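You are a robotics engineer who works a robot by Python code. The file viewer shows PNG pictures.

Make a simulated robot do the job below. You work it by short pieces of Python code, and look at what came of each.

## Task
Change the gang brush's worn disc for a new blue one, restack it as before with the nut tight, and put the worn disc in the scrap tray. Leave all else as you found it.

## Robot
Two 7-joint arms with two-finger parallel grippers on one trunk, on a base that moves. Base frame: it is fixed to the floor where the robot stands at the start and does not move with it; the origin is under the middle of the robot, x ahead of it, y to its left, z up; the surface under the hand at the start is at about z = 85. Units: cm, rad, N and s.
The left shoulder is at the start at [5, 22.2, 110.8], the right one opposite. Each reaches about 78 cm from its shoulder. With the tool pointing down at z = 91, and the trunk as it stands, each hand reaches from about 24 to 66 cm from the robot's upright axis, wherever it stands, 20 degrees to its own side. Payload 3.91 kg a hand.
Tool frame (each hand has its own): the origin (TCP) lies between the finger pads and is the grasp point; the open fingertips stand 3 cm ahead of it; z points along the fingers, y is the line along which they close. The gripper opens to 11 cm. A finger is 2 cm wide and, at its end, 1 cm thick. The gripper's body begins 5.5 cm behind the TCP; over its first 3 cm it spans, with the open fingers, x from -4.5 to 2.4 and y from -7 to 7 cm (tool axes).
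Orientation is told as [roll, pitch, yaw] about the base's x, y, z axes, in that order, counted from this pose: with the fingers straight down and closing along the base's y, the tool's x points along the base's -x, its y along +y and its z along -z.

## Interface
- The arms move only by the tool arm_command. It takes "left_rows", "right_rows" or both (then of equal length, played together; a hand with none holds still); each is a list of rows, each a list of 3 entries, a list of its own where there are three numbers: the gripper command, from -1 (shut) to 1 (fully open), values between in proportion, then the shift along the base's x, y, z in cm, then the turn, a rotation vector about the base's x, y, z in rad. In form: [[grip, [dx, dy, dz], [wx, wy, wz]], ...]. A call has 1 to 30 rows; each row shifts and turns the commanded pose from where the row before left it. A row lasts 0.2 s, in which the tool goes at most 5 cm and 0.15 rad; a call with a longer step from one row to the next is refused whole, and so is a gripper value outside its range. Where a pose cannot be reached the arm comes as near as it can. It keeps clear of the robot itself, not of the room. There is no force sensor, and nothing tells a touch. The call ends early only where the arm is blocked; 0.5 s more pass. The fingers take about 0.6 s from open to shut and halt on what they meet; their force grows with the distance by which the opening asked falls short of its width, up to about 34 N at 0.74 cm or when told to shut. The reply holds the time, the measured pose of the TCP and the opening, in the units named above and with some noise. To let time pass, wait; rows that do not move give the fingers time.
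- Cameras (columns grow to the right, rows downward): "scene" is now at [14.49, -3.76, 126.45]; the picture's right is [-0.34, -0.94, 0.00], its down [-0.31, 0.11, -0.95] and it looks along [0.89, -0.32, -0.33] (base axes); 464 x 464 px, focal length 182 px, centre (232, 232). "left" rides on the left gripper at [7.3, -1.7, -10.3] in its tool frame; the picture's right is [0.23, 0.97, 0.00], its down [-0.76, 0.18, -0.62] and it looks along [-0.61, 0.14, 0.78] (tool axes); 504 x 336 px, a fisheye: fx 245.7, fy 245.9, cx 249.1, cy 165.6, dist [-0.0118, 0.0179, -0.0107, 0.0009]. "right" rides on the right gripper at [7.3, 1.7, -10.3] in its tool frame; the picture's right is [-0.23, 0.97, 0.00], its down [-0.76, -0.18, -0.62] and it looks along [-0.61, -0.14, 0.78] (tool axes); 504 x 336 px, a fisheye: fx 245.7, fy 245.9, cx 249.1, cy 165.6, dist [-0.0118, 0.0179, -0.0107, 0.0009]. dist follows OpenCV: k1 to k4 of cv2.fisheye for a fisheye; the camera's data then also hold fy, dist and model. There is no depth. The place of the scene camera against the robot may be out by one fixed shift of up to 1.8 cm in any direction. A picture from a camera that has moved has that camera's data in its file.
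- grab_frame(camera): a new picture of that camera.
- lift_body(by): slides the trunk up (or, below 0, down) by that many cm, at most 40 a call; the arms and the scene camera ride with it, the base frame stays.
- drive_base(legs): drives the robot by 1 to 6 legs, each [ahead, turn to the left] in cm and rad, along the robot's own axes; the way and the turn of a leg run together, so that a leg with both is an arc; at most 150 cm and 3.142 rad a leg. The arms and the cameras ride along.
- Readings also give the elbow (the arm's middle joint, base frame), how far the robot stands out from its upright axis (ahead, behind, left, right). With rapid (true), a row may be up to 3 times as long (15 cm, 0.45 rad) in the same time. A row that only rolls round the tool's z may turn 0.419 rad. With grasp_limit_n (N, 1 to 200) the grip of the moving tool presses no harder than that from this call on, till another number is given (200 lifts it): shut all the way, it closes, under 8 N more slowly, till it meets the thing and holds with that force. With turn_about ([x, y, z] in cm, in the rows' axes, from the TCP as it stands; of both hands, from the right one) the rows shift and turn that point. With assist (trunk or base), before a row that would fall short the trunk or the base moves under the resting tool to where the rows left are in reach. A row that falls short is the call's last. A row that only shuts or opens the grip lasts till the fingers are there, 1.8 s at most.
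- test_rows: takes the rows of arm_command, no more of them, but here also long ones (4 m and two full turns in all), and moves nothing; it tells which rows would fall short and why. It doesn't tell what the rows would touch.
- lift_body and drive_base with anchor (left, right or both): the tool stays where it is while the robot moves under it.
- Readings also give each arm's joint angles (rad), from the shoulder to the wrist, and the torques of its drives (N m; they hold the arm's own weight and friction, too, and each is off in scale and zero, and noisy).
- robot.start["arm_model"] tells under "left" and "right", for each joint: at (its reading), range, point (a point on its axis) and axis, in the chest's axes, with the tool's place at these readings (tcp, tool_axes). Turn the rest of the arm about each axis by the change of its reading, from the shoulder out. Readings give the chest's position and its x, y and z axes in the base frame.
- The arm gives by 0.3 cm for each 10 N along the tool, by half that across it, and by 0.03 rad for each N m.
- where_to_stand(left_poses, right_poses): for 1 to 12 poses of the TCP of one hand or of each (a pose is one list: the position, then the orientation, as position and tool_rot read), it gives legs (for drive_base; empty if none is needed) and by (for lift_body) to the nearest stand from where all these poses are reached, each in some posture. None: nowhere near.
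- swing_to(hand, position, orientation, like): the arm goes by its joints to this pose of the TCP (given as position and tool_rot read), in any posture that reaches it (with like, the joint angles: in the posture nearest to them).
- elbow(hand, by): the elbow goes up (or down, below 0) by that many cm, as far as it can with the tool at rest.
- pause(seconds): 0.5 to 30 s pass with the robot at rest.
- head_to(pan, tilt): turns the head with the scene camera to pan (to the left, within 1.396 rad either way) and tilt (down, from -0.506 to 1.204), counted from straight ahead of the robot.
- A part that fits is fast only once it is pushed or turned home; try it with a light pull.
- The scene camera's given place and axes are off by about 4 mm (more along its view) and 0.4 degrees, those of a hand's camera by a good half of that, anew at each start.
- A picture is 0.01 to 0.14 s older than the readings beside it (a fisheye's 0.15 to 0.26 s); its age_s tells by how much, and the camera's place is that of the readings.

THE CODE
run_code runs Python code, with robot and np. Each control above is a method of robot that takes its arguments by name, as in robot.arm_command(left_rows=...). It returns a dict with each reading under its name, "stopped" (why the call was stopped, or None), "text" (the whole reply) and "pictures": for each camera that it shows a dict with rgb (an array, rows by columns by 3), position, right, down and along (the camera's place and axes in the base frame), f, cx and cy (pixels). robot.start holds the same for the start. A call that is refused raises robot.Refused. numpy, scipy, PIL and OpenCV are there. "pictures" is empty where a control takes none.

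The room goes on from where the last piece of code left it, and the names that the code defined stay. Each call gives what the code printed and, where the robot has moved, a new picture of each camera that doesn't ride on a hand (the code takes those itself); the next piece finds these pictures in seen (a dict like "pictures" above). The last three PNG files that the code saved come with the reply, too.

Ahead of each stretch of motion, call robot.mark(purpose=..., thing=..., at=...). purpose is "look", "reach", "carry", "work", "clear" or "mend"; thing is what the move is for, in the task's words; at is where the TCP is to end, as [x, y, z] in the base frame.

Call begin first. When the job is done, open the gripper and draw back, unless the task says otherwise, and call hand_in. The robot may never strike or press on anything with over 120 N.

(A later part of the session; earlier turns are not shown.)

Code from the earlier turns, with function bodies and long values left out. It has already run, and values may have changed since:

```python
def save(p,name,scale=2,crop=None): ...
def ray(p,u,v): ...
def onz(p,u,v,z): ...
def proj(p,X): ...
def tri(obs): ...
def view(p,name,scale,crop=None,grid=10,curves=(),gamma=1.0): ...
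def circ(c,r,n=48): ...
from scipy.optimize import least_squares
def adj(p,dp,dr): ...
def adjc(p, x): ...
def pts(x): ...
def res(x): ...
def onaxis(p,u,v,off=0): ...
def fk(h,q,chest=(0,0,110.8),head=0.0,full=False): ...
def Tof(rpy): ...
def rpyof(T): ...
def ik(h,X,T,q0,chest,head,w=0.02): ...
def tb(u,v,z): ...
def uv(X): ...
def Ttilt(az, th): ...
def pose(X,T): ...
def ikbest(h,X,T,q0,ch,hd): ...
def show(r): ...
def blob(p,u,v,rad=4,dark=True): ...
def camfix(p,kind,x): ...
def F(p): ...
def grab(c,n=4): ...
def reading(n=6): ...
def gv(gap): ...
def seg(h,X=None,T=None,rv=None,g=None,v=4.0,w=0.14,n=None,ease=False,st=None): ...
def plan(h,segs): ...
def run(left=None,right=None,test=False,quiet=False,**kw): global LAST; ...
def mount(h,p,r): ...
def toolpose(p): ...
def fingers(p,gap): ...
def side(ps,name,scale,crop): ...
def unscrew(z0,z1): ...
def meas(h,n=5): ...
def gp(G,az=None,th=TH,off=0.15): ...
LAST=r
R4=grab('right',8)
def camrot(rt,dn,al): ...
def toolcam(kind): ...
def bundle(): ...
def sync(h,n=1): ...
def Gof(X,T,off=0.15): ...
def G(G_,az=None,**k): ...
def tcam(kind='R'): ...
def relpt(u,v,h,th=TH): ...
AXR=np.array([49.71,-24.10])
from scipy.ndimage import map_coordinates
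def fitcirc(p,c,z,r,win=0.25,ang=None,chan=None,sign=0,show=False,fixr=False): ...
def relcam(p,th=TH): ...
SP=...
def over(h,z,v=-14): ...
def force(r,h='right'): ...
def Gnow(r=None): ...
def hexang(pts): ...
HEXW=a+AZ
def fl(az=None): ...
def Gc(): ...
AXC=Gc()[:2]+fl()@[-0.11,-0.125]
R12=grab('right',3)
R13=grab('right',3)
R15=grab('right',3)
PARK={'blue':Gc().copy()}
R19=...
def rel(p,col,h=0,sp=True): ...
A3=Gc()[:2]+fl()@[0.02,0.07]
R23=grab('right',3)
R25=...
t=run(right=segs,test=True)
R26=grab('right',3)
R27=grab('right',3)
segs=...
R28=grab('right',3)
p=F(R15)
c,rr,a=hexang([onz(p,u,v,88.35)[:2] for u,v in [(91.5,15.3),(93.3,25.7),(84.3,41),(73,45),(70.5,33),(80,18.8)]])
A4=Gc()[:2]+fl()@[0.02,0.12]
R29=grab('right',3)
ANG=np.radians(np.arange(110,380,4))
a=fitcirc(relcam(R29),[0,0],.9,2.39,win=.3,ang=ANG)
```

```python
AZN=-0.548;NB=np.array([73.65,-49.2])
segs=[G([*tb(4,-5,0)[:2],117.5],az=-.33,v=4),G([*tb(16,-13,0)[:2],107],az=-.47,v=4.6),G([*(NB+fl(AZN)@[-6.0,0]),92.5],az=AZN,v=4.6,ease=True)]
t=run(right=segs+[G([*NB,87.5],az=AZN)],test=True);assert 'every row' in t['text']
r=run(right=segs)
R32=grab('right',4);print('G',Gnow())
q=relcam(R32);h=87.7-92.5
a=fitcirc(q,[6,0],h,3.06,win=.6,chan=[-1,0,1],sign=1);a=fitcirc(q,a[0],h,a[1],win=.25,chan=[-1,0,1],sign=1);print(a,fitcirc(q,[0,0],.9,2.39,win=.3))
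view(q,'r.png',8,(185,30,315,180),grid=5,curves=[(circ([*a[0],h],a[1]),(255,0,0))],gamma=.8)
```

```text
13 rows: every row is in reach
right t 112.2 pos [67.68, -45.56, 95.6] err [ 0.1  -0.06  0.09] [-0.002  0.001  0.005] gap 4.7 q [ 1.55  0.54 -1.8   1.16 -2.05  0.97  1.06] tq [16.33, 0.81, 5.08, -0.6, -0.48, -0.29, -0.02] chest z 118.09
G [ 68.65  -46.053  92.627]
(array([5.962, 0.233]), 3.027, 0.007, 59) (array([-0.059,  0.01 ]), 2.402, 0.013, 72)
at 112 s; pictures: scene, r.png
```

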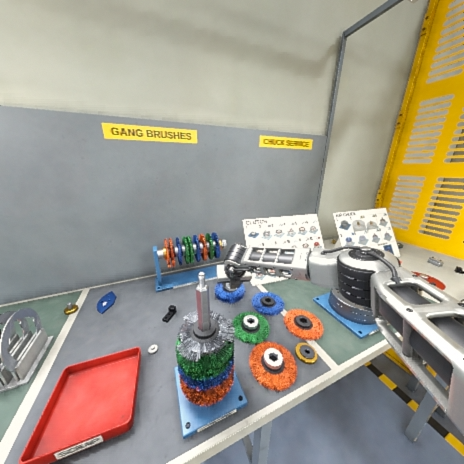

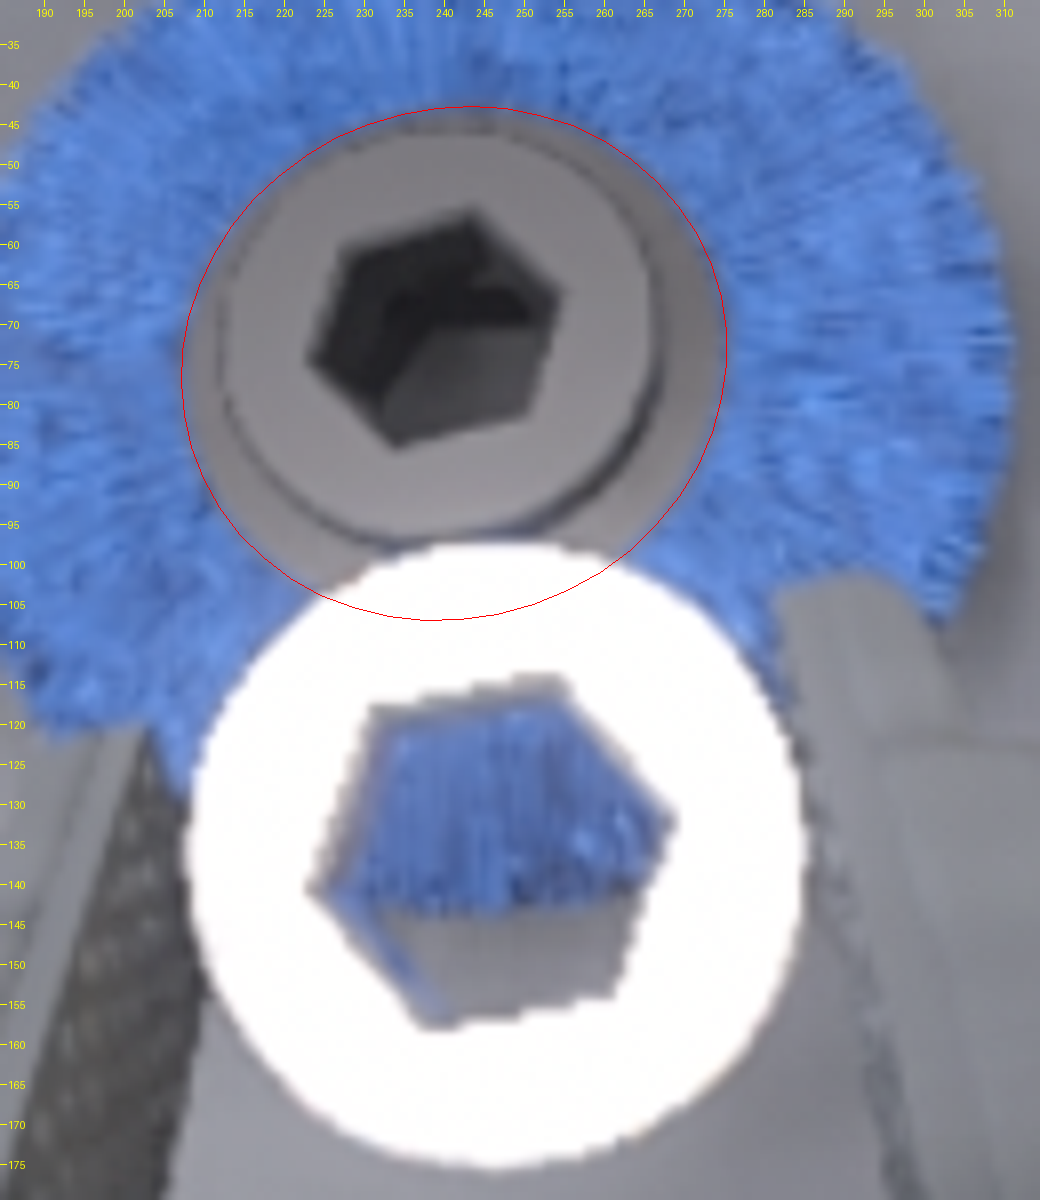

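```python
def fithex(p,c,z,ap,a0,win=.18,sides=range(6),sign=1):
    """hexagon with corners at a0+k*60deg; edge from dark inside to bright outside"""
    g=p['rgb'].astype(float).mean(2);c=np.array(c[:2],float)
    for it in range(3):
        P=[];K=[];rs=np.linspace(-win,win,37)
        for k in sides:
            n=np.array([np.cos(a0+np.pi/6+k*np.pi/3),np.sin(a0+np.pi/6+k*np.pi/3)]);t=np.array([-n[1],n[0]])
            for s in np.linspace(-.5,.5,15):
                X=c+s*t+(ap+rs)[:,None]*n;q=proj(p,np.c_[X,np.full(len(X),z)])
                I=map_coordinates(g,[q[:,1],q[:,0]],order=1);d=sign*(I[6:]-I[:-6]);i=np.argmax(d)
                if 0<i<len(d)-1 and d[i]>3:
                    w=np.clip(d-.6*d[i],0,None)*(np.abs(np.arange(len(d))-i)<=7);P.append(c+s*t+(ap+(w*rs[3:-3]).sum()/w.sum())*n);K.append(k)
        P=np.array(P);K=np.array(K)
        def f(x):
            an=x[3]+np.pi/6+K*np.pi/3;return (P[:,0]-x[0])*np.cos(an)+(P[:,1]-x[1])*np.sin(an)-x[2]
        s=least_squares(f,[*c,ap,a0],loss='cauchy',f_scale=.02);c=s.x[:2];ap=s.x[2];a0=s.x[3]
    return c,round(float(ap),3),round(float(np.degrees(a0)),2),round(float(np.median(np.abs(s.fun))),3),len(P)
print('spacer hex',fithex(q,[-.06,0],.9,1.23,np.radians(-29)))
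print('new hex',fithex(q,[6.05,.26],-5.04+.65,1.23,np.radians(-29)))
a=fitcirc(q,[6.05,.26],-5.04,3.06,win=.25,chan=[-1,0,1],sign=1);print(a)
print('old blue on shaft',fithex(relcam(R12),[0,0],.65,1.25,np.radians(-29)),fithex(relcam(R13),[0,0],.65,1.25,np.radians(-29)))
print('green sp',fithex(relcam(R19),[0,0],1.85,1.25,np.radians(-29)),'orange sp',fithex(relcam(R25),[0.08,0],1.85,1.25,np.radians(-29)))
```

```text
spacer hex (array([-0.06 ,  0.023]), 1.256, -29.88, 0.012, 90)
new hex (array([6.091, 0.267]), 1.226, -28.39, 0.02, 90)
(array([6.048, 0.258]), 3.062, 0.008, 59)
old blue on shaft (array([0.047, 0.02 ]), 1.294, -29.56, 0.006, 77) (array([0.038, 0.003]), 1.284, -29.19, 0.007, 90)
green sp (array([0.026, 0.014]), 1.259, -29.66, 0.015, 90) orange sp (array([0.101, 0.013]), 1.26, -29.75, 0.013, 90)
at 112 s; pictures: none, as the robot has not moved
```

```python
NBC=Gc()[:2]+fl(AZN)@[6.12,0.245];AZN=-0.527;print(NBC)
r=run(right=[G([*NBC,90.3],az=AZN,v=2.6),G([*NBC,88.8],az=AZN,v=.8,ease=True)])
R33=grab('right',4);print('G',Gnow());q=relcam(R33);h=87.46-88.8
a=fitcirc(q,[0,0],h,3.06,win=.35,chan=[-1,0,1],sign=1,ang=np.radians(np.r_[190:355:3]));print(a, fitcirc(q,a[0],h,3.062,win=.25,chan=[-1,0,1],sign=1,fixr=True,ang=np.radians(np.r_[170:375:3])))
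view(q,'r.png',9,(190,80,305,195),grid=5,curves=[(circ([*a[0],h],a[1]),(255,0,0))],gamma=.8)
```

```text
[ 73.88  -49.053]
right t 113.7 pos [72.97, -48.7, 91.97] err [ 0.05 -0.2   0.16] [-0.005 -0.003  0.001] gap 4.7 q [ 1.42  0.26 -1.7   0.51 -1.86  0.81  0.64] tq [17.26, -0.16, 2.96, -0.92, -0.17, -0.6, -0.14] chest z 118.09
G [ 73.962 -49.173  88.926]
(array([-0.062,  0.004]), 3.068, 0.005, 32) (array([-0.064, -0.006]), 3.062, 0.007, 46)
at 114 s; pictures: scene, r.png
```

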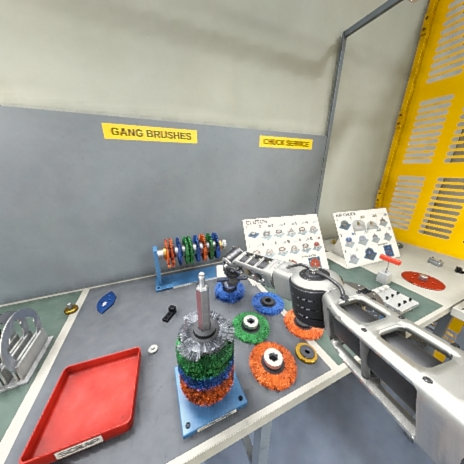

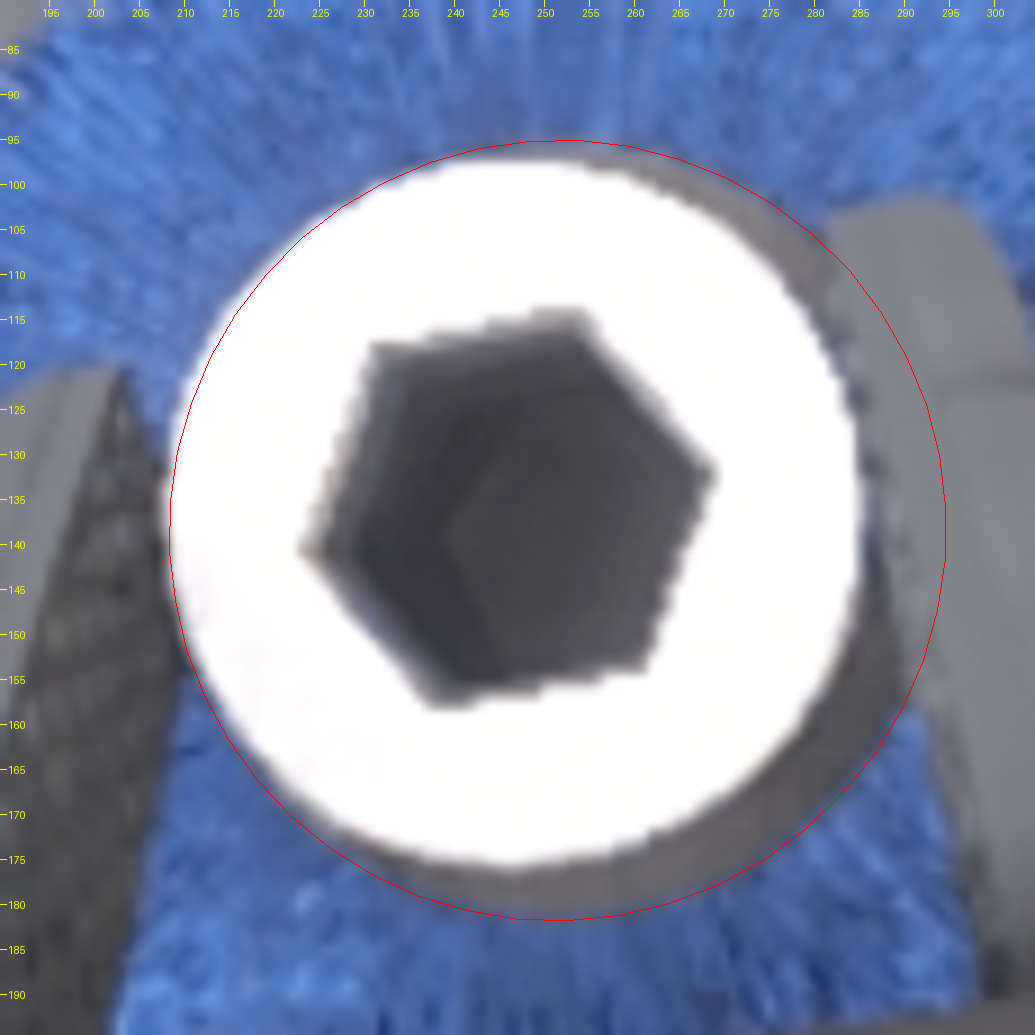

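```python
r=run(right=[G([*NBC,88.43],az=AZN,n=2)])
R34=grab('right',4);print('G',Gnow());q=relcam(R34);h=87.46-88.43
AN2=np.radians(np.r_[170:375:3])
a=fitcirc(q,[-.06,0],h,3.062,win=.25,chan=[-1,0,1],sign=1,fixr=True,ang=AN2);s=fitcirc(q,[0,0],.9,2.39,win=.3);print(a,s)
d=a[0]-s[0]+[.015,.025];print('offset',d)
if np.abs(d).max()<0.06:
    robot.mark(purpose='clear',thing='spacer',at=list(map(float,gp([*NBC,92],AZN)[0])))
    r=run(right=[dict(g=gv(5.8),n=1)])
    R35=grab('right',4);q=relcam(R35)
    print(fitcirc(q,[-.06,0],h,3.062,win=.25,chan=[-1,0,1],sign=1,fixr=True,ang=AN2),fitcirc(q,[0,0],.9,2.39,win=.3),fithex(q,[-.06,0],.9,1.25,np.radians(-29)))
view(q,'r.png',9,(190,80,305,195),grid=5,gamma=.6)
```

```text
right t 114.4 pos [73.24, -48.58, 91.57] err [ 0.32 -0.08  0.13] [-0.004 -0.001  0.001] gap 4.7 q [ 1.41  0.24 -1.7   0.48 -1.86  0.8   0.63] tq [17.28, 0.14, 2.83, -0.71, -0.23, -0.57, -0.06] chest z 118.09
G [ 74.151 -49.032  88.466]
(array([-0.078, -0.019]), 3.062, 0.01, 45) (array([-0.066,  0.011]), 2.405, 0.01, 72)
offset [ 0.002 -0.006]
right t 115.0 pos [73.25, -48.59, 91.57] err [ 0.33 -0.09  0.13] [-0.002 -0.002  0.002] gap 5.79 q [ 1.41  0.24 -1.7   0.48 -1.86  0.8   0.63] tq [16.96, 0.17, 2.75, -0.44, -0.19, -0.45, -0.04] chest z 118.09
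(array([-0.087, -0.062]), 3.062, 0.01, 61) (array([-0.078, -0.008]), 2.405, 0.011, 72) (array([-0.073,  0.001]), 1.244, -29.09, 0.015, 89)
at 115 s; pictures: scene, r.png
```

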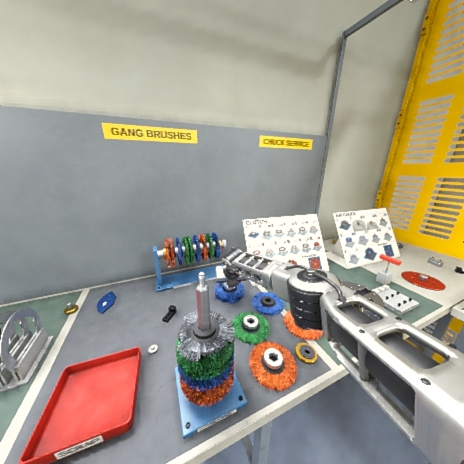

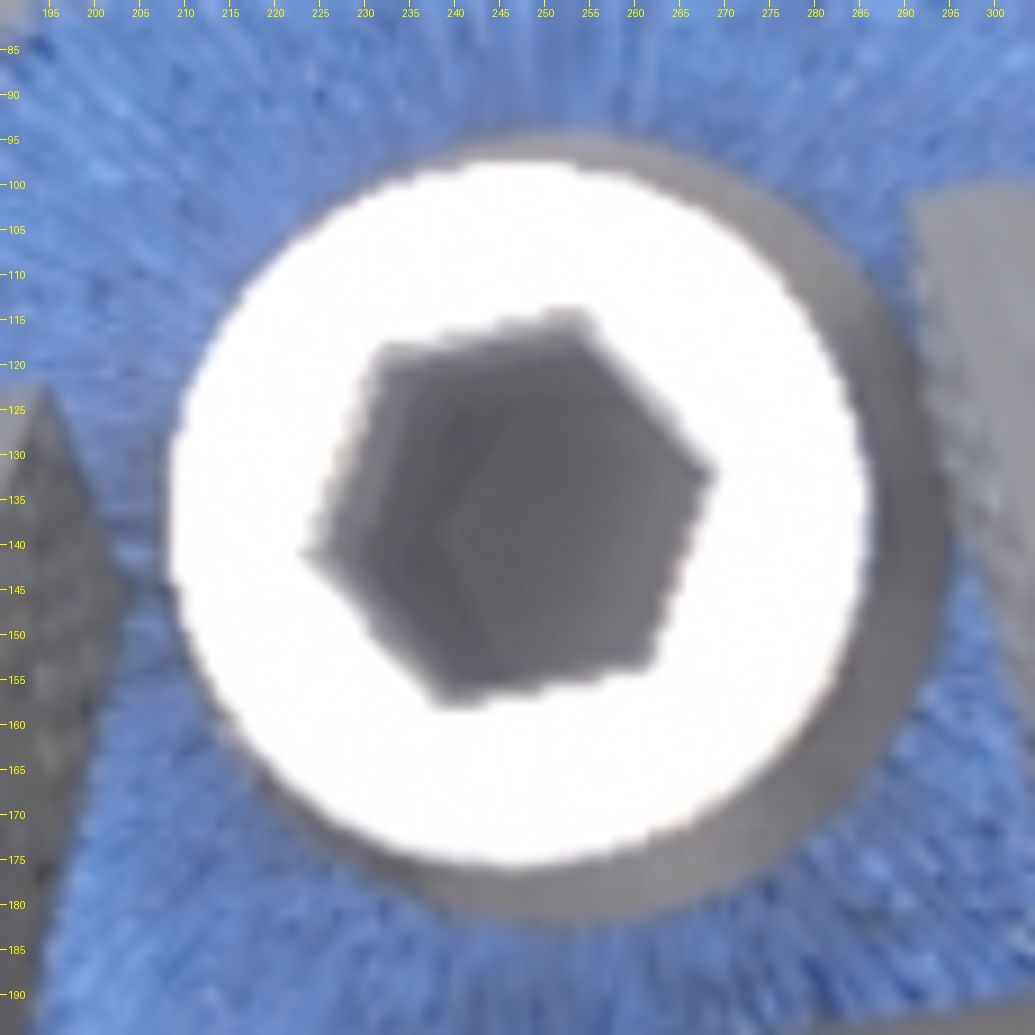

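```python
robot.mark(purpose='reach',thing='worn disc',at=list(map(float,gp([*AXC,102.8])[0])))
segs=[G([*NBC,90.8],az=AZN,v=1.5),G([*tb(16,-12,0)[:2],107],az=-.42,v=4.8),G([*tb(6,-5,0)[:2],117.5],az=-.3,v=4.8),G([*tb(1,-1,0)[:2],118.3],v=4.5),G([*AXC,117],v=3),G([*(AXC+[.05,.08]),104.8],v=2.6,ease=True)]
t=run(right=segs,test=True);assert 'every row' in t['text']
r=run(right=segs)
R36=grab('right',4);print('G',Gnow());q=relcam(R36)
a=fitcirc(q,[0,0],-2+.65,2.37,win=.25,ang=ANG);print('hub',a)
view(q,'r.png',5,(135,40,355,220),curves=[(circ([*a[0],-1.35],a[1]),(255,0,0)),(circ([0,0,-2],3.06),(0,255,0)),(circ([0,0,11.2],.53),(255,0,0))],gamma=1)
```

```text
20 rows: every row is in reach
right t 119.4 pos [48.7, -23.87, 107.96] err [ 0.15 -0.05  0.15] [-0.002 -0.005  0.001] gap 5.79 q [ 1.95  0.64 -1.74  2.25 -1.94  1.42  1.61] tq [10.66, -0.83, 5.29, -1.67, -0.53, 0.0, -0.07] chest z 117.82
G [ 49.787 -24.049 104.896]
hub (array([-0.023,  0.006]), 2.308, 0.019, 60)
at 119 s; pictures: scene, r.png
```

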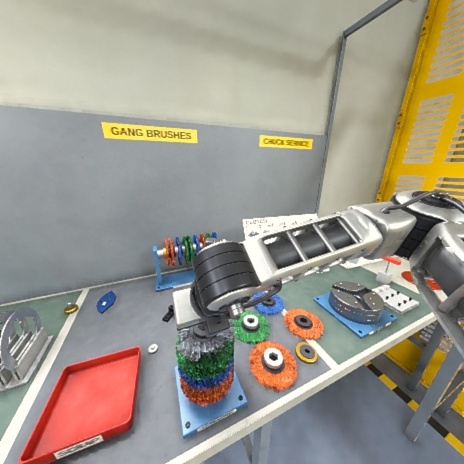

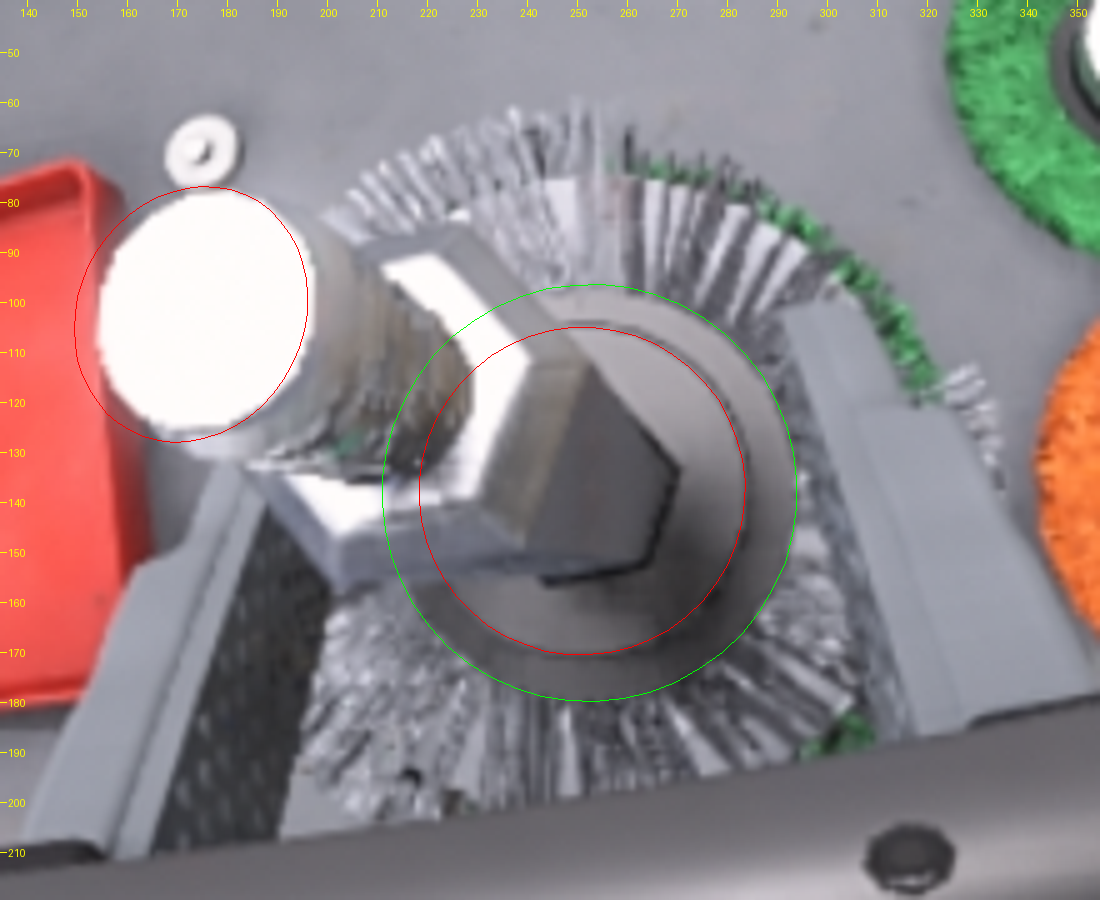

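```python
A5=Gc()[:2]+fl()@[0.0,0.0]
r=run(right=[G([*A5,102.76],v=1.0,ease=True)])
R37=grab('right',3);print('G',Gnow())
a=fitcirc(relcam(R37),[0,0],.62,2.36,win=.25,ang=ANG);print('hub',a)
view(relcam(R37),'r2.png',5,(135,40,355,220),curves=[(circ([*a[0],.62],a[1]),(255,0,0)),(circ([0,0,0],3.06),(0,255,0))],gamma=1)
if np.abs(a[0]).max()<0.17:
    r=run(right=[dict(g=-1,n=1)])
    R38=grab('right',3);print('G',Gnow(),fitcirc(relcam(R38),[0,0],.62,2.36,win=.25,ang=ANG))
    if 4.5<r['right_finger_gap']<4.95:
        robot.mark(purpose='carry',thing='worn disc, to the scrap tray',at=list(map(float,gp(tb(7.5,23.7,86.3),.25)[0])))
        r=run(right=[G([*A5,104],v=.6),G([*(AXC+[.05,.05]),118.6],v=1.5)])
        R39=grab('right',3);S39=grab('scene',6);print('G',Gnow(),fitcirc(relcam(R39),[0,0],.62,2.36,win=.25))
        view(relcam(R39),'r.png',2.5,grid=20)
        view(F(S39),'s.png',4.5,(10,230,270,464),grid=10,gamma=.8)
```

```text
right t 120.4 pos [48.71, -23.74, 106.03] err [0.16 0.08 0.26] [-0.002 -0.007  0.001] gap 5.79 q [ 1.9   0.64 -1.77  2.26 -2.01  1.41  1.64] tq [8.98, -1.11, 4.08, -1.43, -0.3, -0.16, 0.04] chest z 117.82
G [ 49.817 -24.053 102.984]
hub (array([-0.027, -0.042]), 2.333, 0.016, 66)
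right t 121.5 pos [48.7, -23.7, 106.05] err [0.15 0.12 0.28] [-0.004 -0.004  0.002] gap 4.73 q [ 1.9   0.63 -1.77  2.26 -2.    1.42  1.64] tq [9.5, -0.54, 4.03, -0.96, -0.27, -0.08, -0.08] chest z 117.82
G [ 49.763 -24.045 102.947] (array([0.025, 0.023]), 2.396, 0.024, 65)
right t 124.5 pos [48.56, -23.65, 121.79] err [0.01 0.2  0.18] [-0.001 -0.001  0.003] gap 4.73 q [ 2.19  0.61 -1.53  2.03 -1.56  1.58  1.37] tq [10.78, -1.11, 5.36, -3.58, -0.59, -0.1, -0.04] chest z 117.88
G [ 49.642 -23.946 118.748] (array([-0.032, -0.003]), 2.363, 0.016, 72)
at 125 s; pictures: scene, r2.png, r.png, s.png
```

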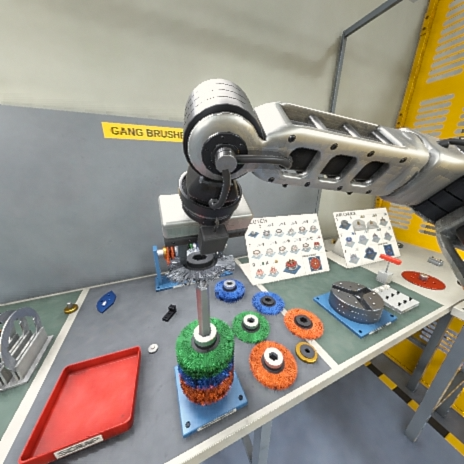

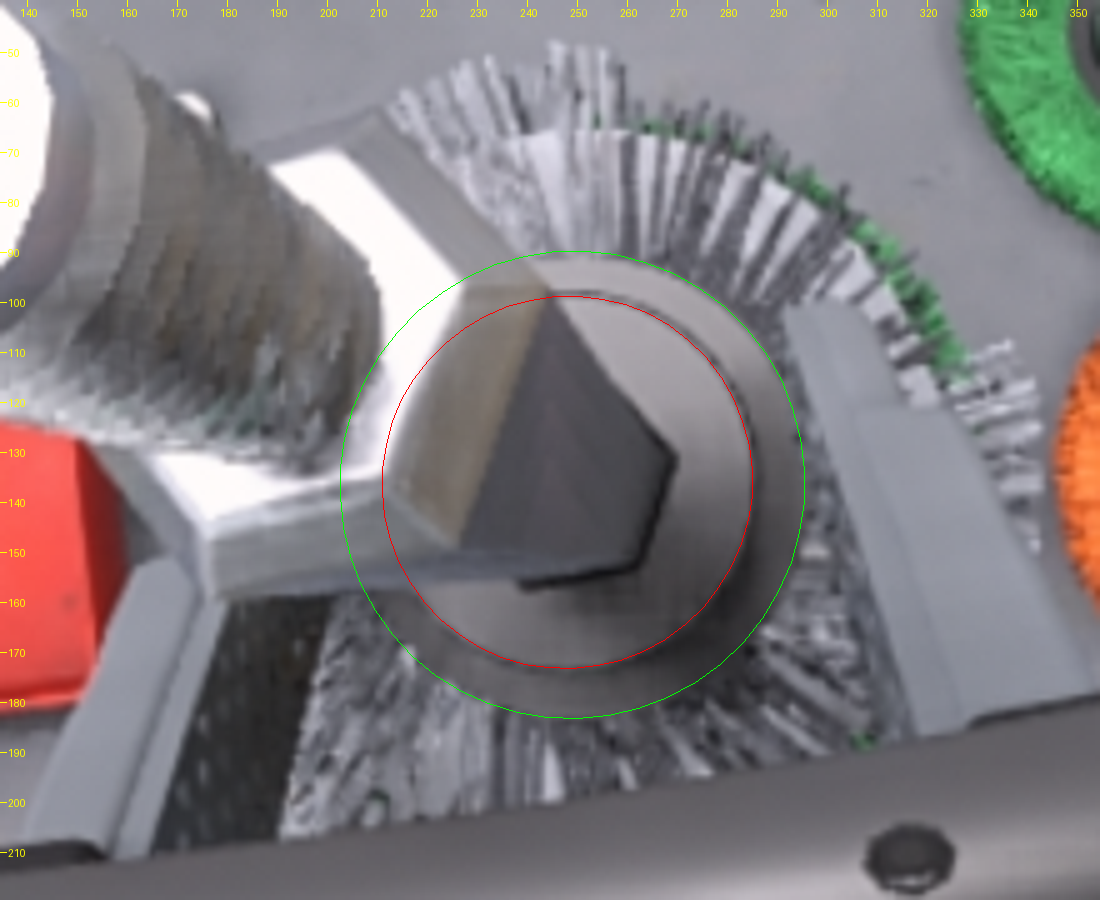

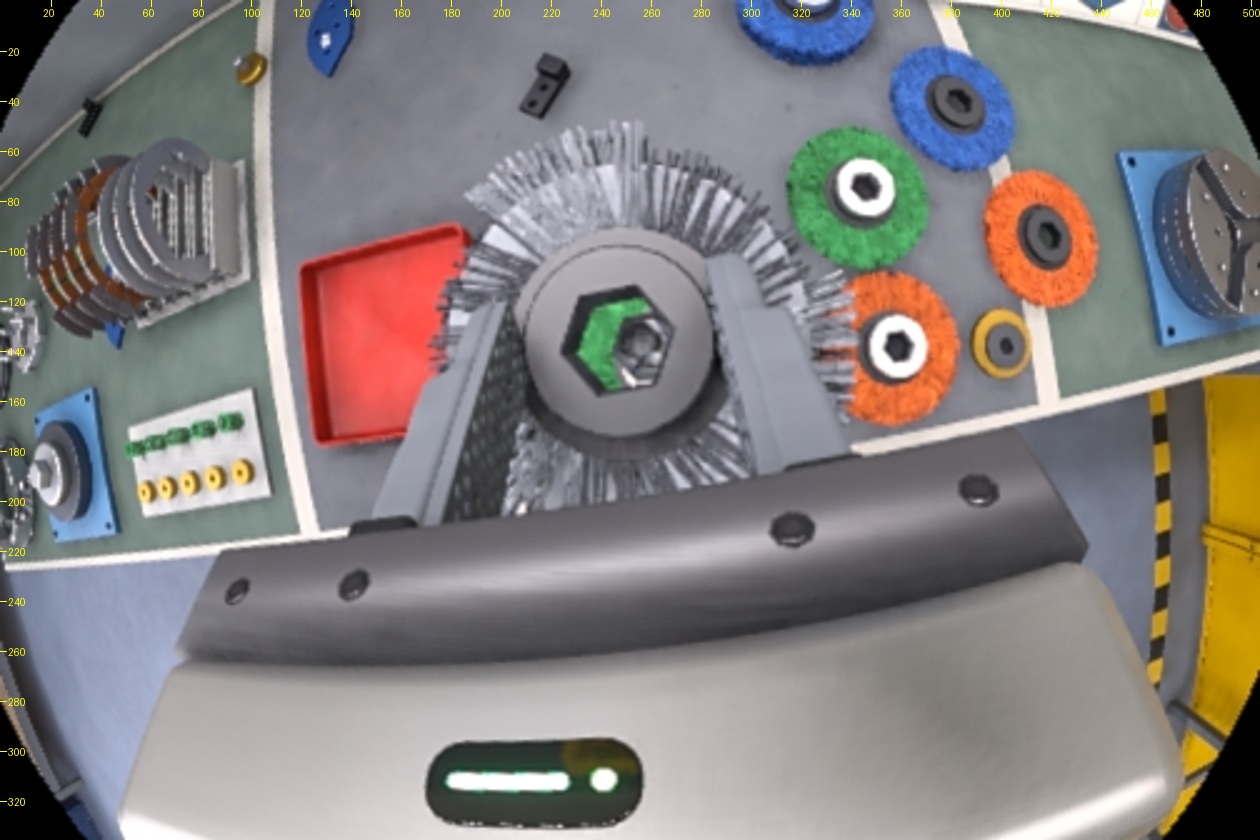

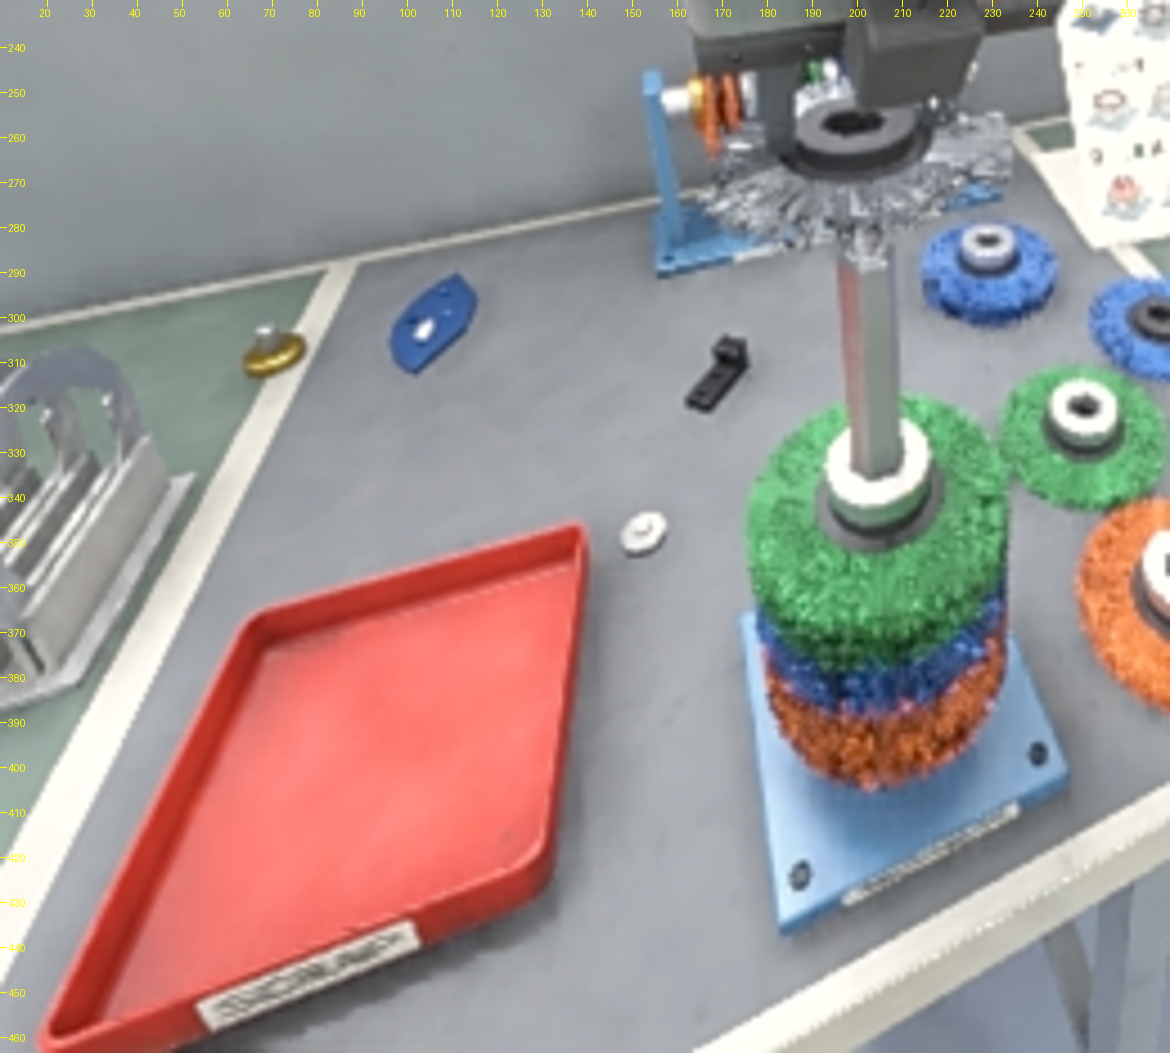

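```python
p=F(S39)
for o in [[(p,66.5,365.5),(F(R4),127.5,109),(F(R39),119.8,107)],[(p,139,346),(F(R4),187,92.5)],[(p,130.5,420),(F(R4),197,168)],[(p,19,460.5),(F(R39),126,177)]]:
    X,e=tri(o);print(X,uv(X),e)
ch=np.array(LAST['chest position']);hd=LAST['robot x, y, heading'][2];q=np.array(LAST['right_joint angles'])
TR=tb(7.6,23.6,0)[:2]
WP=[([*tb(2,12,0)[:2],118],0.0),([*tb(5,21,0)[:2],109],.3),([*TR,92],.38),([*TR,86.3],.38)]
for g,az in WP:
    X,T=gp(g,az);q,e=ik('right',X,T,q,ch,hd);x,t,P_=fk('right',q,ch,hd,True)
    el,wr=P_[3],P_[5];L=np.linspace(el,wr,20);L2=np.linspace(wr,x,10);L=np.r_[L,L2]
    d=np.hypot(np.linalg.norm(L[:,:2]-AXR,axis=1),np.maximum(L[:,2]-116.2,0))
    print(q,e,'elbow',uv(el).round(0),el[2].round(0),'wrist',uv(wr).round(0),wr[2].round(0),'min dist',d.min().round(1))
segs=[G(g,az=az,v=4.5) for g,az in WP]
t=run(right=segs,test=True)
```

```text
[72.638  1.71  88.719] [15.446 31.154] [array([-0.5, -0.2]), array([-0.4,  0.2]), array([ 0.9, -0.1])]
[ 68.181 -13.335  87.888] [15.038 15.468] [array([-0.6, -0.1]), array([0.8, 0.1])]
[52.42  -8.323 87.805] [-1.484 16.226] [array([-0.9, -0. ]), array([0.8, 0.1])]
[57.629  7.097 88.54 ] [-0.446 32.47 ] [array([-1.1, -0.2]), array([0.7, 0. ])]
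[ 2.113  0.319 -1.516  1.813 -1.605  1.431  1.227] 1.0116557745637538e-05 elbow [-14. -20.] 133.0 wrist [-10.   9.] 136.0 min dist 12.4
[ 1.906  0.123 -1.617  1.653 -1.763  1.167  1.012] 1.0448613648918235e-05 elbow [-11. -14.] 128.0 wrist [-5. 14.] 127.0 min dist 13.7
[ 1.587  0.014 -1.838  1.49  -2.08   0.9    1.023] 1.5039548057058293e-05 elbow [ -9. -11.] 118.0 wrist [-2. 16.] 110.0 min dist 5.9
[ 1.475 -0.013 -1.903  1.419 -2.197  0.829  1.063] 6.5499356457712e-06 elbow [ -9. -10.] 114.0 wrist [-2. 16.] 105.0 min dist 6.1
12 rows: every row is in reach
at 125 s; pictures: scene
```

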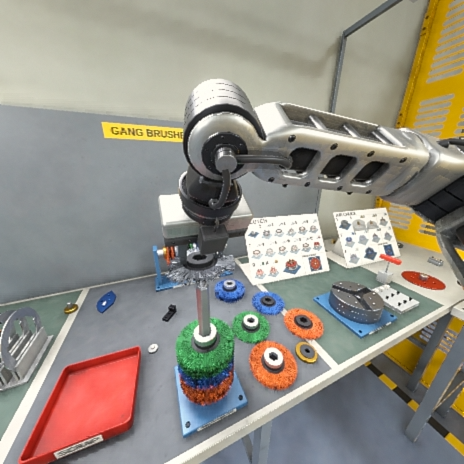

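```python
TR=tb(7.0,24.0,0)[:2]
def chk(WP,q,ch):
    for g,az in WP:
        X,T=gp(g,az);q,e=ik('right',X,T,q,ch,hd);x,t,P_=fk('right',q,ch,hd,True)
        el,wr=P_[3],P_[5];L=np.r_[np.linspace(P_[1],el,10),np.linspace(el,wr,30),np.linspace(wr,x,10)]
        d=np.hypot(np.linalg.norm(L[:,:2]-AXR,axis=1),np.maximum(L[:,2]-116.2,0))
        d2=np.hypot(np.maximum(np.linalg.norm(L[:,:2]-AXR,axis=1)-6.1,0),np.maximum(L[:,2]-100,0))
        print('  ',q.round(2),round(e,2),'elbow',uv(el).round(0),el[2].round(0),'wrist',uv(wr).round(0),wr[2].round(0),'min dist',d.min().round(1),d2.min().round(1))
q0=np.array(LAST['right_joint angles'])
for az in (-.1,-.27,-.5,-.7):
    print(az);chk([([*tb(2,12,0)[:2],118],(az-.27)/2),([*tb(5,22,0)[:2],109],az),([*TR,92],az),([*TR,86.3],az)],q0,ch)
```

```text
-0.1
   [ 2.15  0.25 -1.55  1.77 -1.61  1.51  1.41] 0.0 elbow [-14. -17.] 134.0 wrist [-10.  11.] 136.0 min dist 12.6 21.7
   [ 1.98 -0.06 -1.67  1.54 -1.78  1.34  1.44] 0.0 elbow [-11.  -8.] 130.0 wrist [-7. 20.] 127.0 min dist 16.0 19.8
   [ 1.67 -0.19 -1.93  1.4  -2.08  1.14  1.59] 0.0 elbow [-9. -5.] 120.0 wrist [-5. 22.] 110.0 min dist 8.6 15.8
   [ 1.56 -0.23 -2.02  1.33 -2.18  1.08  1.64] 0.0 elbow [-10.  -4.] 117.0 wrist [-5. 22.] 105.0 min dist 8.7 11.8
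-0.27
   [ 2.16  0.21 -1.56  1.75 -1.6   1.55  1.49] 0.0 elbow [-14. -16.] 134.0 wrist [-10.  12.] 136.0 min dist 12.7 21.8
   [ 2.01 -0.13 -1.69  1.47 -1.75  1.42  1.58] 0.0 elbow [-12.  -6.] 130.0 wrist [-7. 22.] 127.0 min dist 16.7 20.0
   [ 1.69 -0.27 -1.96  1.33 -2.02  1.22  1.73] 0.0 elbow [-10.  -3.] 120.0 wrist [-5. 24.] 110.0 min dist 9.6 16.9
   [ 1.57 -0.31 -2.05  1.25 -2.1   1.15  1.77] 0.0 elbow [-10.  -2.] 117.0 wrist [-5. 24.] 105.0 min dist 9.6 13.1
-0.5
   [ 2.18  0.17 -1.58  1.71 -1.59  1.6   1.59] 0.0 elbow [-14. -15.] 135.0 wrist [-10.  14.] 136.0 min dist 12.8 21.8
   [ 2.02 -0.23 -1.72  1.34 -1.7   1.53  1.74] 0.0 elbow [-12.  -3.] 130.0 wrist [-7. 25.] 127.0 min dist 17.5 20.2
   [ 1.62 -0.35 -1.9   1.18 -2.03  1.39  1.83] 0.0 elbow [-11.  -0.] 118.0 wrist [-5. 27.] 110.0 min dist 10.4 16.8
   [ 1.39 -0.35 -1.86  1.1  -2.26  1.4   1.8 ] 0.0 elbow [-11.  -0.] 113.0 wrist [-5. 27.] 105.0 min dist 10.7 11.8
-0.7
   [ 2.19  0.12 -1.59  1.66 -1.58  1.64  1.67] 0.0 elbow [-14. -14.] 135.0 wrist [-10.  15.] 136.0 min dist 12.9 21.8
   [ 2.03 -0.33 -1.74  1.19 -1.66  1.62  1.85] 0.0 elbow [-13.  -1.] 130.0 wrist [-6. 27.] 127.0 min dist 18.1 20.4
   [ 1.34 -0.35 -1.57  1.1  -2.41  1.67  1.8 ] 0.97 elbow [-11.  -0.] 112.0 wrist [-4. 28.] 110.0 min dist 10.9 12.5
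   [ 1.18 -0.35 -1.57  1.05 -2.57  1.6   1.79] 1.24 elbow [-13.  -0.] 107.0 wrist [-5. 28.] 105.0 min dist 12.1 9.3
at 125 s; pictures: none, as the robot has not moved
```

```python
x,t,P_=fk('right',q0,ch,hd,True)
def links(P_):
    S,W=P_[1],P_[5];du=(P_[2]-S)/np.linalg.norm(P_[2]-S);df=(P_[4]-W)/np.linalg.norm(P_[4]-W)
    k=np.linalg.lstsq(np.c_[du,-df],W-S,rcond=None)[0];return S,S+k[0]*du,W
S_,E_,W_=links(P_);print(E_,P_[3])
p=F(S39)
def ball(c,r):
    d=c-p['position'];d/=np.linalg.norm(d);a=np.cross(d,[0,0,1]);a/=np.linalg.norm(a);b=np.cross(d,a);t=np.linspace(0,6.3,40)
    return c+r*(np.outer(np.cos(t),a)+np.outer(np.sin(t),b))
cv=[(np.linspace(W_,E_,20),(255,0,0))]+[(ball(W_+(E_-W_)*s,4.5),(0,255,0)) for s in (0,.3,.6,.85)]+[(ball(P_[3],5.5),(255,255,0))]
view(p,'s.png',4,(160,50,464,290),curves=cv,grid=20)
def chk(WP,q,ch,hd):
    for g,az in WP:
        X,T=gp(g,az);q,e=ik('right',X,T,q,ch,hd);x,t,P_=fk('right',q,ch,hd,True)
        S,el,wr=links(P_);L=np.r_[np.linspace(S,el,10),np.linspace(el,wr,30),np.linspace(wr,x,10)]
        d=np.hypot(np.linalg.norm(L[:,:2]-AXR,axis=1),np.maximum(L[:,2]-116.2,0))
        d2=np.hypot(np.maximum(np.linalg.norm(L[:,:2]-AXR,axis=1)-6.1,0),np.maximum(L[:,2]-100,0))
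        print('  ',q.round(2),round(e,2),'elbow',uv(el).round(0),el[2].round(0),'wrist',uv(wr).round(0),wr[2].round(0),'min dist',d.min().round(1),d2.min().round(1))
fw=np.array([np.cos(hd),np.sin(hd),0])
for back,up,az in [(0,0,-.27),(0,6,-.27),(6,0,-.2),(8,0,-.1),(8,0,.1)]:
    print(back,up,az);chk([([*tb(2,12,0)[:2],118],(az-.27)/2),([*tb(5,22,0)[:2],109],az),([*TR,92],az),([*TR,86.3],az)],q0,ch-back*fw+[0,0,up],hd)
```

```text
[ 24.46  -49.605 133.452] [ 24.386 -45.904 132.666]
0 0 -0.27
   [ 2.16  0.21 -1.56  1.75 -1.6   1.55  1.49] 0.0 elbow [-13. -19.] 135.0 wrist [-10.  12.] 136.0 min dist 12.7 21.8
   [ 2.01 -0.13 -1.69  1.47 -1.75  1.42  1.58] 0.0 elbow [-10.  -8.] 131.0 wrist [-7. 22.] 127.0 min dist 16.5 20.0
   [ 1.69 -0.27 -1.96  1.33 -2.02  1.22  1.73] 0.0 elbow [-8. -4.] 121.0 wrist [-5. 24.] 110.0 min dist 8.3 16.8
   [ 1.57 -0.31 -2.05  1.25 -2.1   1.15  1.77] 0.0 elbow [-8. -3.] 118.0 wrist [-5. 24.] 105.0 min dist 7.9 12.9
0 6 -0.27
   [ 2.07  0.22 -1.63  1.86 -1.72  1.49  1.6 ] 0.0 elbow [-11. -19.] 139.0 wrist [-10.  12.] 136.0 min dist 12.7 21.8
   [ 1.89 -0.14 -1.76  1.51 -1.88  1.38  1.67] 0.0 elbow [-9. -8.] 134.0 wrist [-7. 22.] 127.0 min dist 17.4 20.0
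   [ 1.55 -0.3  -2.03  1.24 -2.13  1.17  1.76] 0.0 elbow [-8. -3.] 123.0 wrist [-5. 24.] 110.0 min dist 9.0 17.6
   [ 1.41 -0.34 -2.12  1.12 -2.21  1.09  1.78] 0.0 elbow [-9. -2.] 119.0 wrist [-5. 24.] 105.0 min dist 8.8 13.7
6 0 -0.2
   [ 2.1   0.19 -1.59  1.55 -1.65  1.48  1.29] 0.0 elbow [-18. -18.] 134.0 wrist [-10.  12.] 136.0 min dist 12.7 21.8
   [ 1.94 -0.13 -1.7   1.26 -1.78  1.33  1.33] 0.0 elbow [-15.  -8.] 129.0 wrist [-7. 21.] 127.0 min dist 17.5 19.9
   [ 1.62 -0.26 -1.93  1.09 -2.01  1.1   1.45] 0.0 elbow [-14.  -4.] 119.0 wrist [-5. 23.] 110.0 min dist 12.2 16.5
   [ 1.5  -0.3  -2.    1.   -2.09  1.03  1.48] 0.0 elbow [-15.  -3.] 116.0 wrist [-5. 23.] 105.0 min dist 12.7 12.9
8 0 -0.1
   [ 2.08  0.19 -1.59  1.48 -1.66  1.44  1.18] 0.0 elbow [-20. -18.] 133.0 wrist [-10.  11.] 136.0 min dist 12.6 21.7
   [ 1.9  -0.11 -1.69  1.21 -1.78  1.27  1.17] 0.0 elbow [-17.  -8.] 128.0 wrist [-7. 20.] 127.0 min dist 17.6 19.8
   [ 1.59 -0.24 -1.9   1.03 -2.    1.03  1.27] 0.0 elbow [-16.  -5.] 118.0 wrist [-5. 22.] 110.0 min dist 13.1 16.0
   [ 1.47 -0.28 -1.97  0.94 -2.07  0.95  1.3 ] 0.0 elbow [-17.  -3.] 115.0 wrist [-5. 22.] 105.0 min dist 13.6 12.6
8 0 0.1
   [ 2.06  0.23 -1.58  1.51 -1.65  1.39  1.08] 0.0 elbow [-20. -19.] 132.0 wrist [-10.  10.] 136.0 min dist 12.5 21.7
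   [ 1.87 -0.03 -1.65  1.26 -1.76  1.18  0.96] 0.0 elbow [-17. -11.] 127.0 wrist [-7. 18.] 127.0 min dist 16.4 19.7
   [ 1.57 -0.15 -1.85  1.1  -2.    0.94  1.06] 0.0 elbow [-16.  -7.] 118.0 wrist [-5. 20.] 110.0 min dist 11.6 14.7
   [ 1.46 -0.19 -1.92  1.01 -2.08  0.85  1.09] 0.0 elbow [-16.  -6.] 114.0 wrist [-5. 20.] 105.0 min dist 12.1 10.9
at 125 s; pictures: s.png
```

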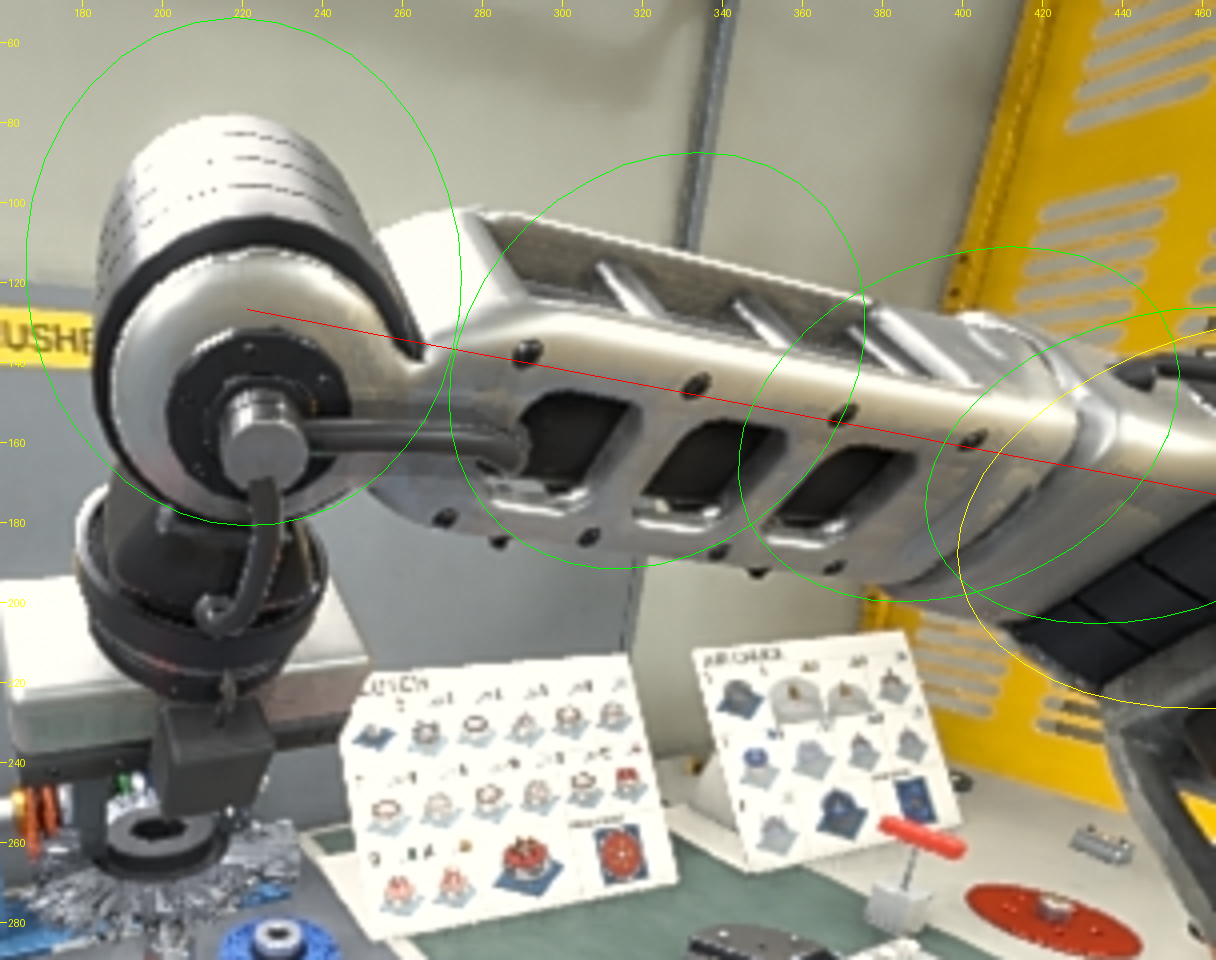

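```python
TR=tb(6.5,24.3,0)[:2];AZT=-.38
segs=[G([*tb(2,12,0)[:2],118.2],az=-.32,v=4),G([*tb(5,22,0)[:2],110],az=AZT,v=4.5),G([*TR,96],az=AZT,v=4.5,ease=True)]
t=run(right=segs+[G([*TR,86.3],az=AZT)],test=True);assert 'every row' in t['text']
r=run(right=segs)
q0=np.array(r['right_joint angles']);ch=np.array(r['chest position']);print(r['right_elbow'],uv(r['right_elbow']))
chk([([*TR,96],AZT),([*TR,91],AZT),([*TR,86.3],AZT)],q0,ch,hd)
R40=grab('right',3);S40=grab('scene',3)
view(F(R40),'r.png',2.5,grid=20,curves=[(circ([*TR,85.3],6.1),(0,255,0))]);view(F(S40),'s.png',2.5,grid=20)
```

```text
15 rows: every row is in reach
right t 127.5 pos [61.24, -2.18, 99.02] err [0.05 0.   0.01] [-0.003  0.006 -0.001] gap 4.73 q [ 1.78 -0.31 -1.91  1.29 -1.9   1.32  1.76] tq [13.28, 2.52, 5.32, -1.99, -0.58, 0.19, -0.1] chest z 117.85
[38.88, -22.85, 123.02] [-10.799  -1.312]
   [ 1.78 -0.31 -1.91  1.3  -1.91  1.31  1.77] 0.0 elbow [-9. -3.] 124.0 wrist [-6. 26.] 114.0 min dist 10.5 18.6
   [ 1.68 -0.34 -2.    1.26 -1.98  1.26  1.82] 0.0 elbow [-9. -2.] 121.0 wrist [-6. 26.] 109.0 min dist 9.0 17.0
   [ 1.54 -0.35 -2.03  1.2  -2.1   1.24  1.84] 0.0 elbow [-9. -2.] 117.0 wrist [-6. 26.] 105.0 min dist 8.5 13.3
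at 127 s; pictures: scene, r.png, s.png
```

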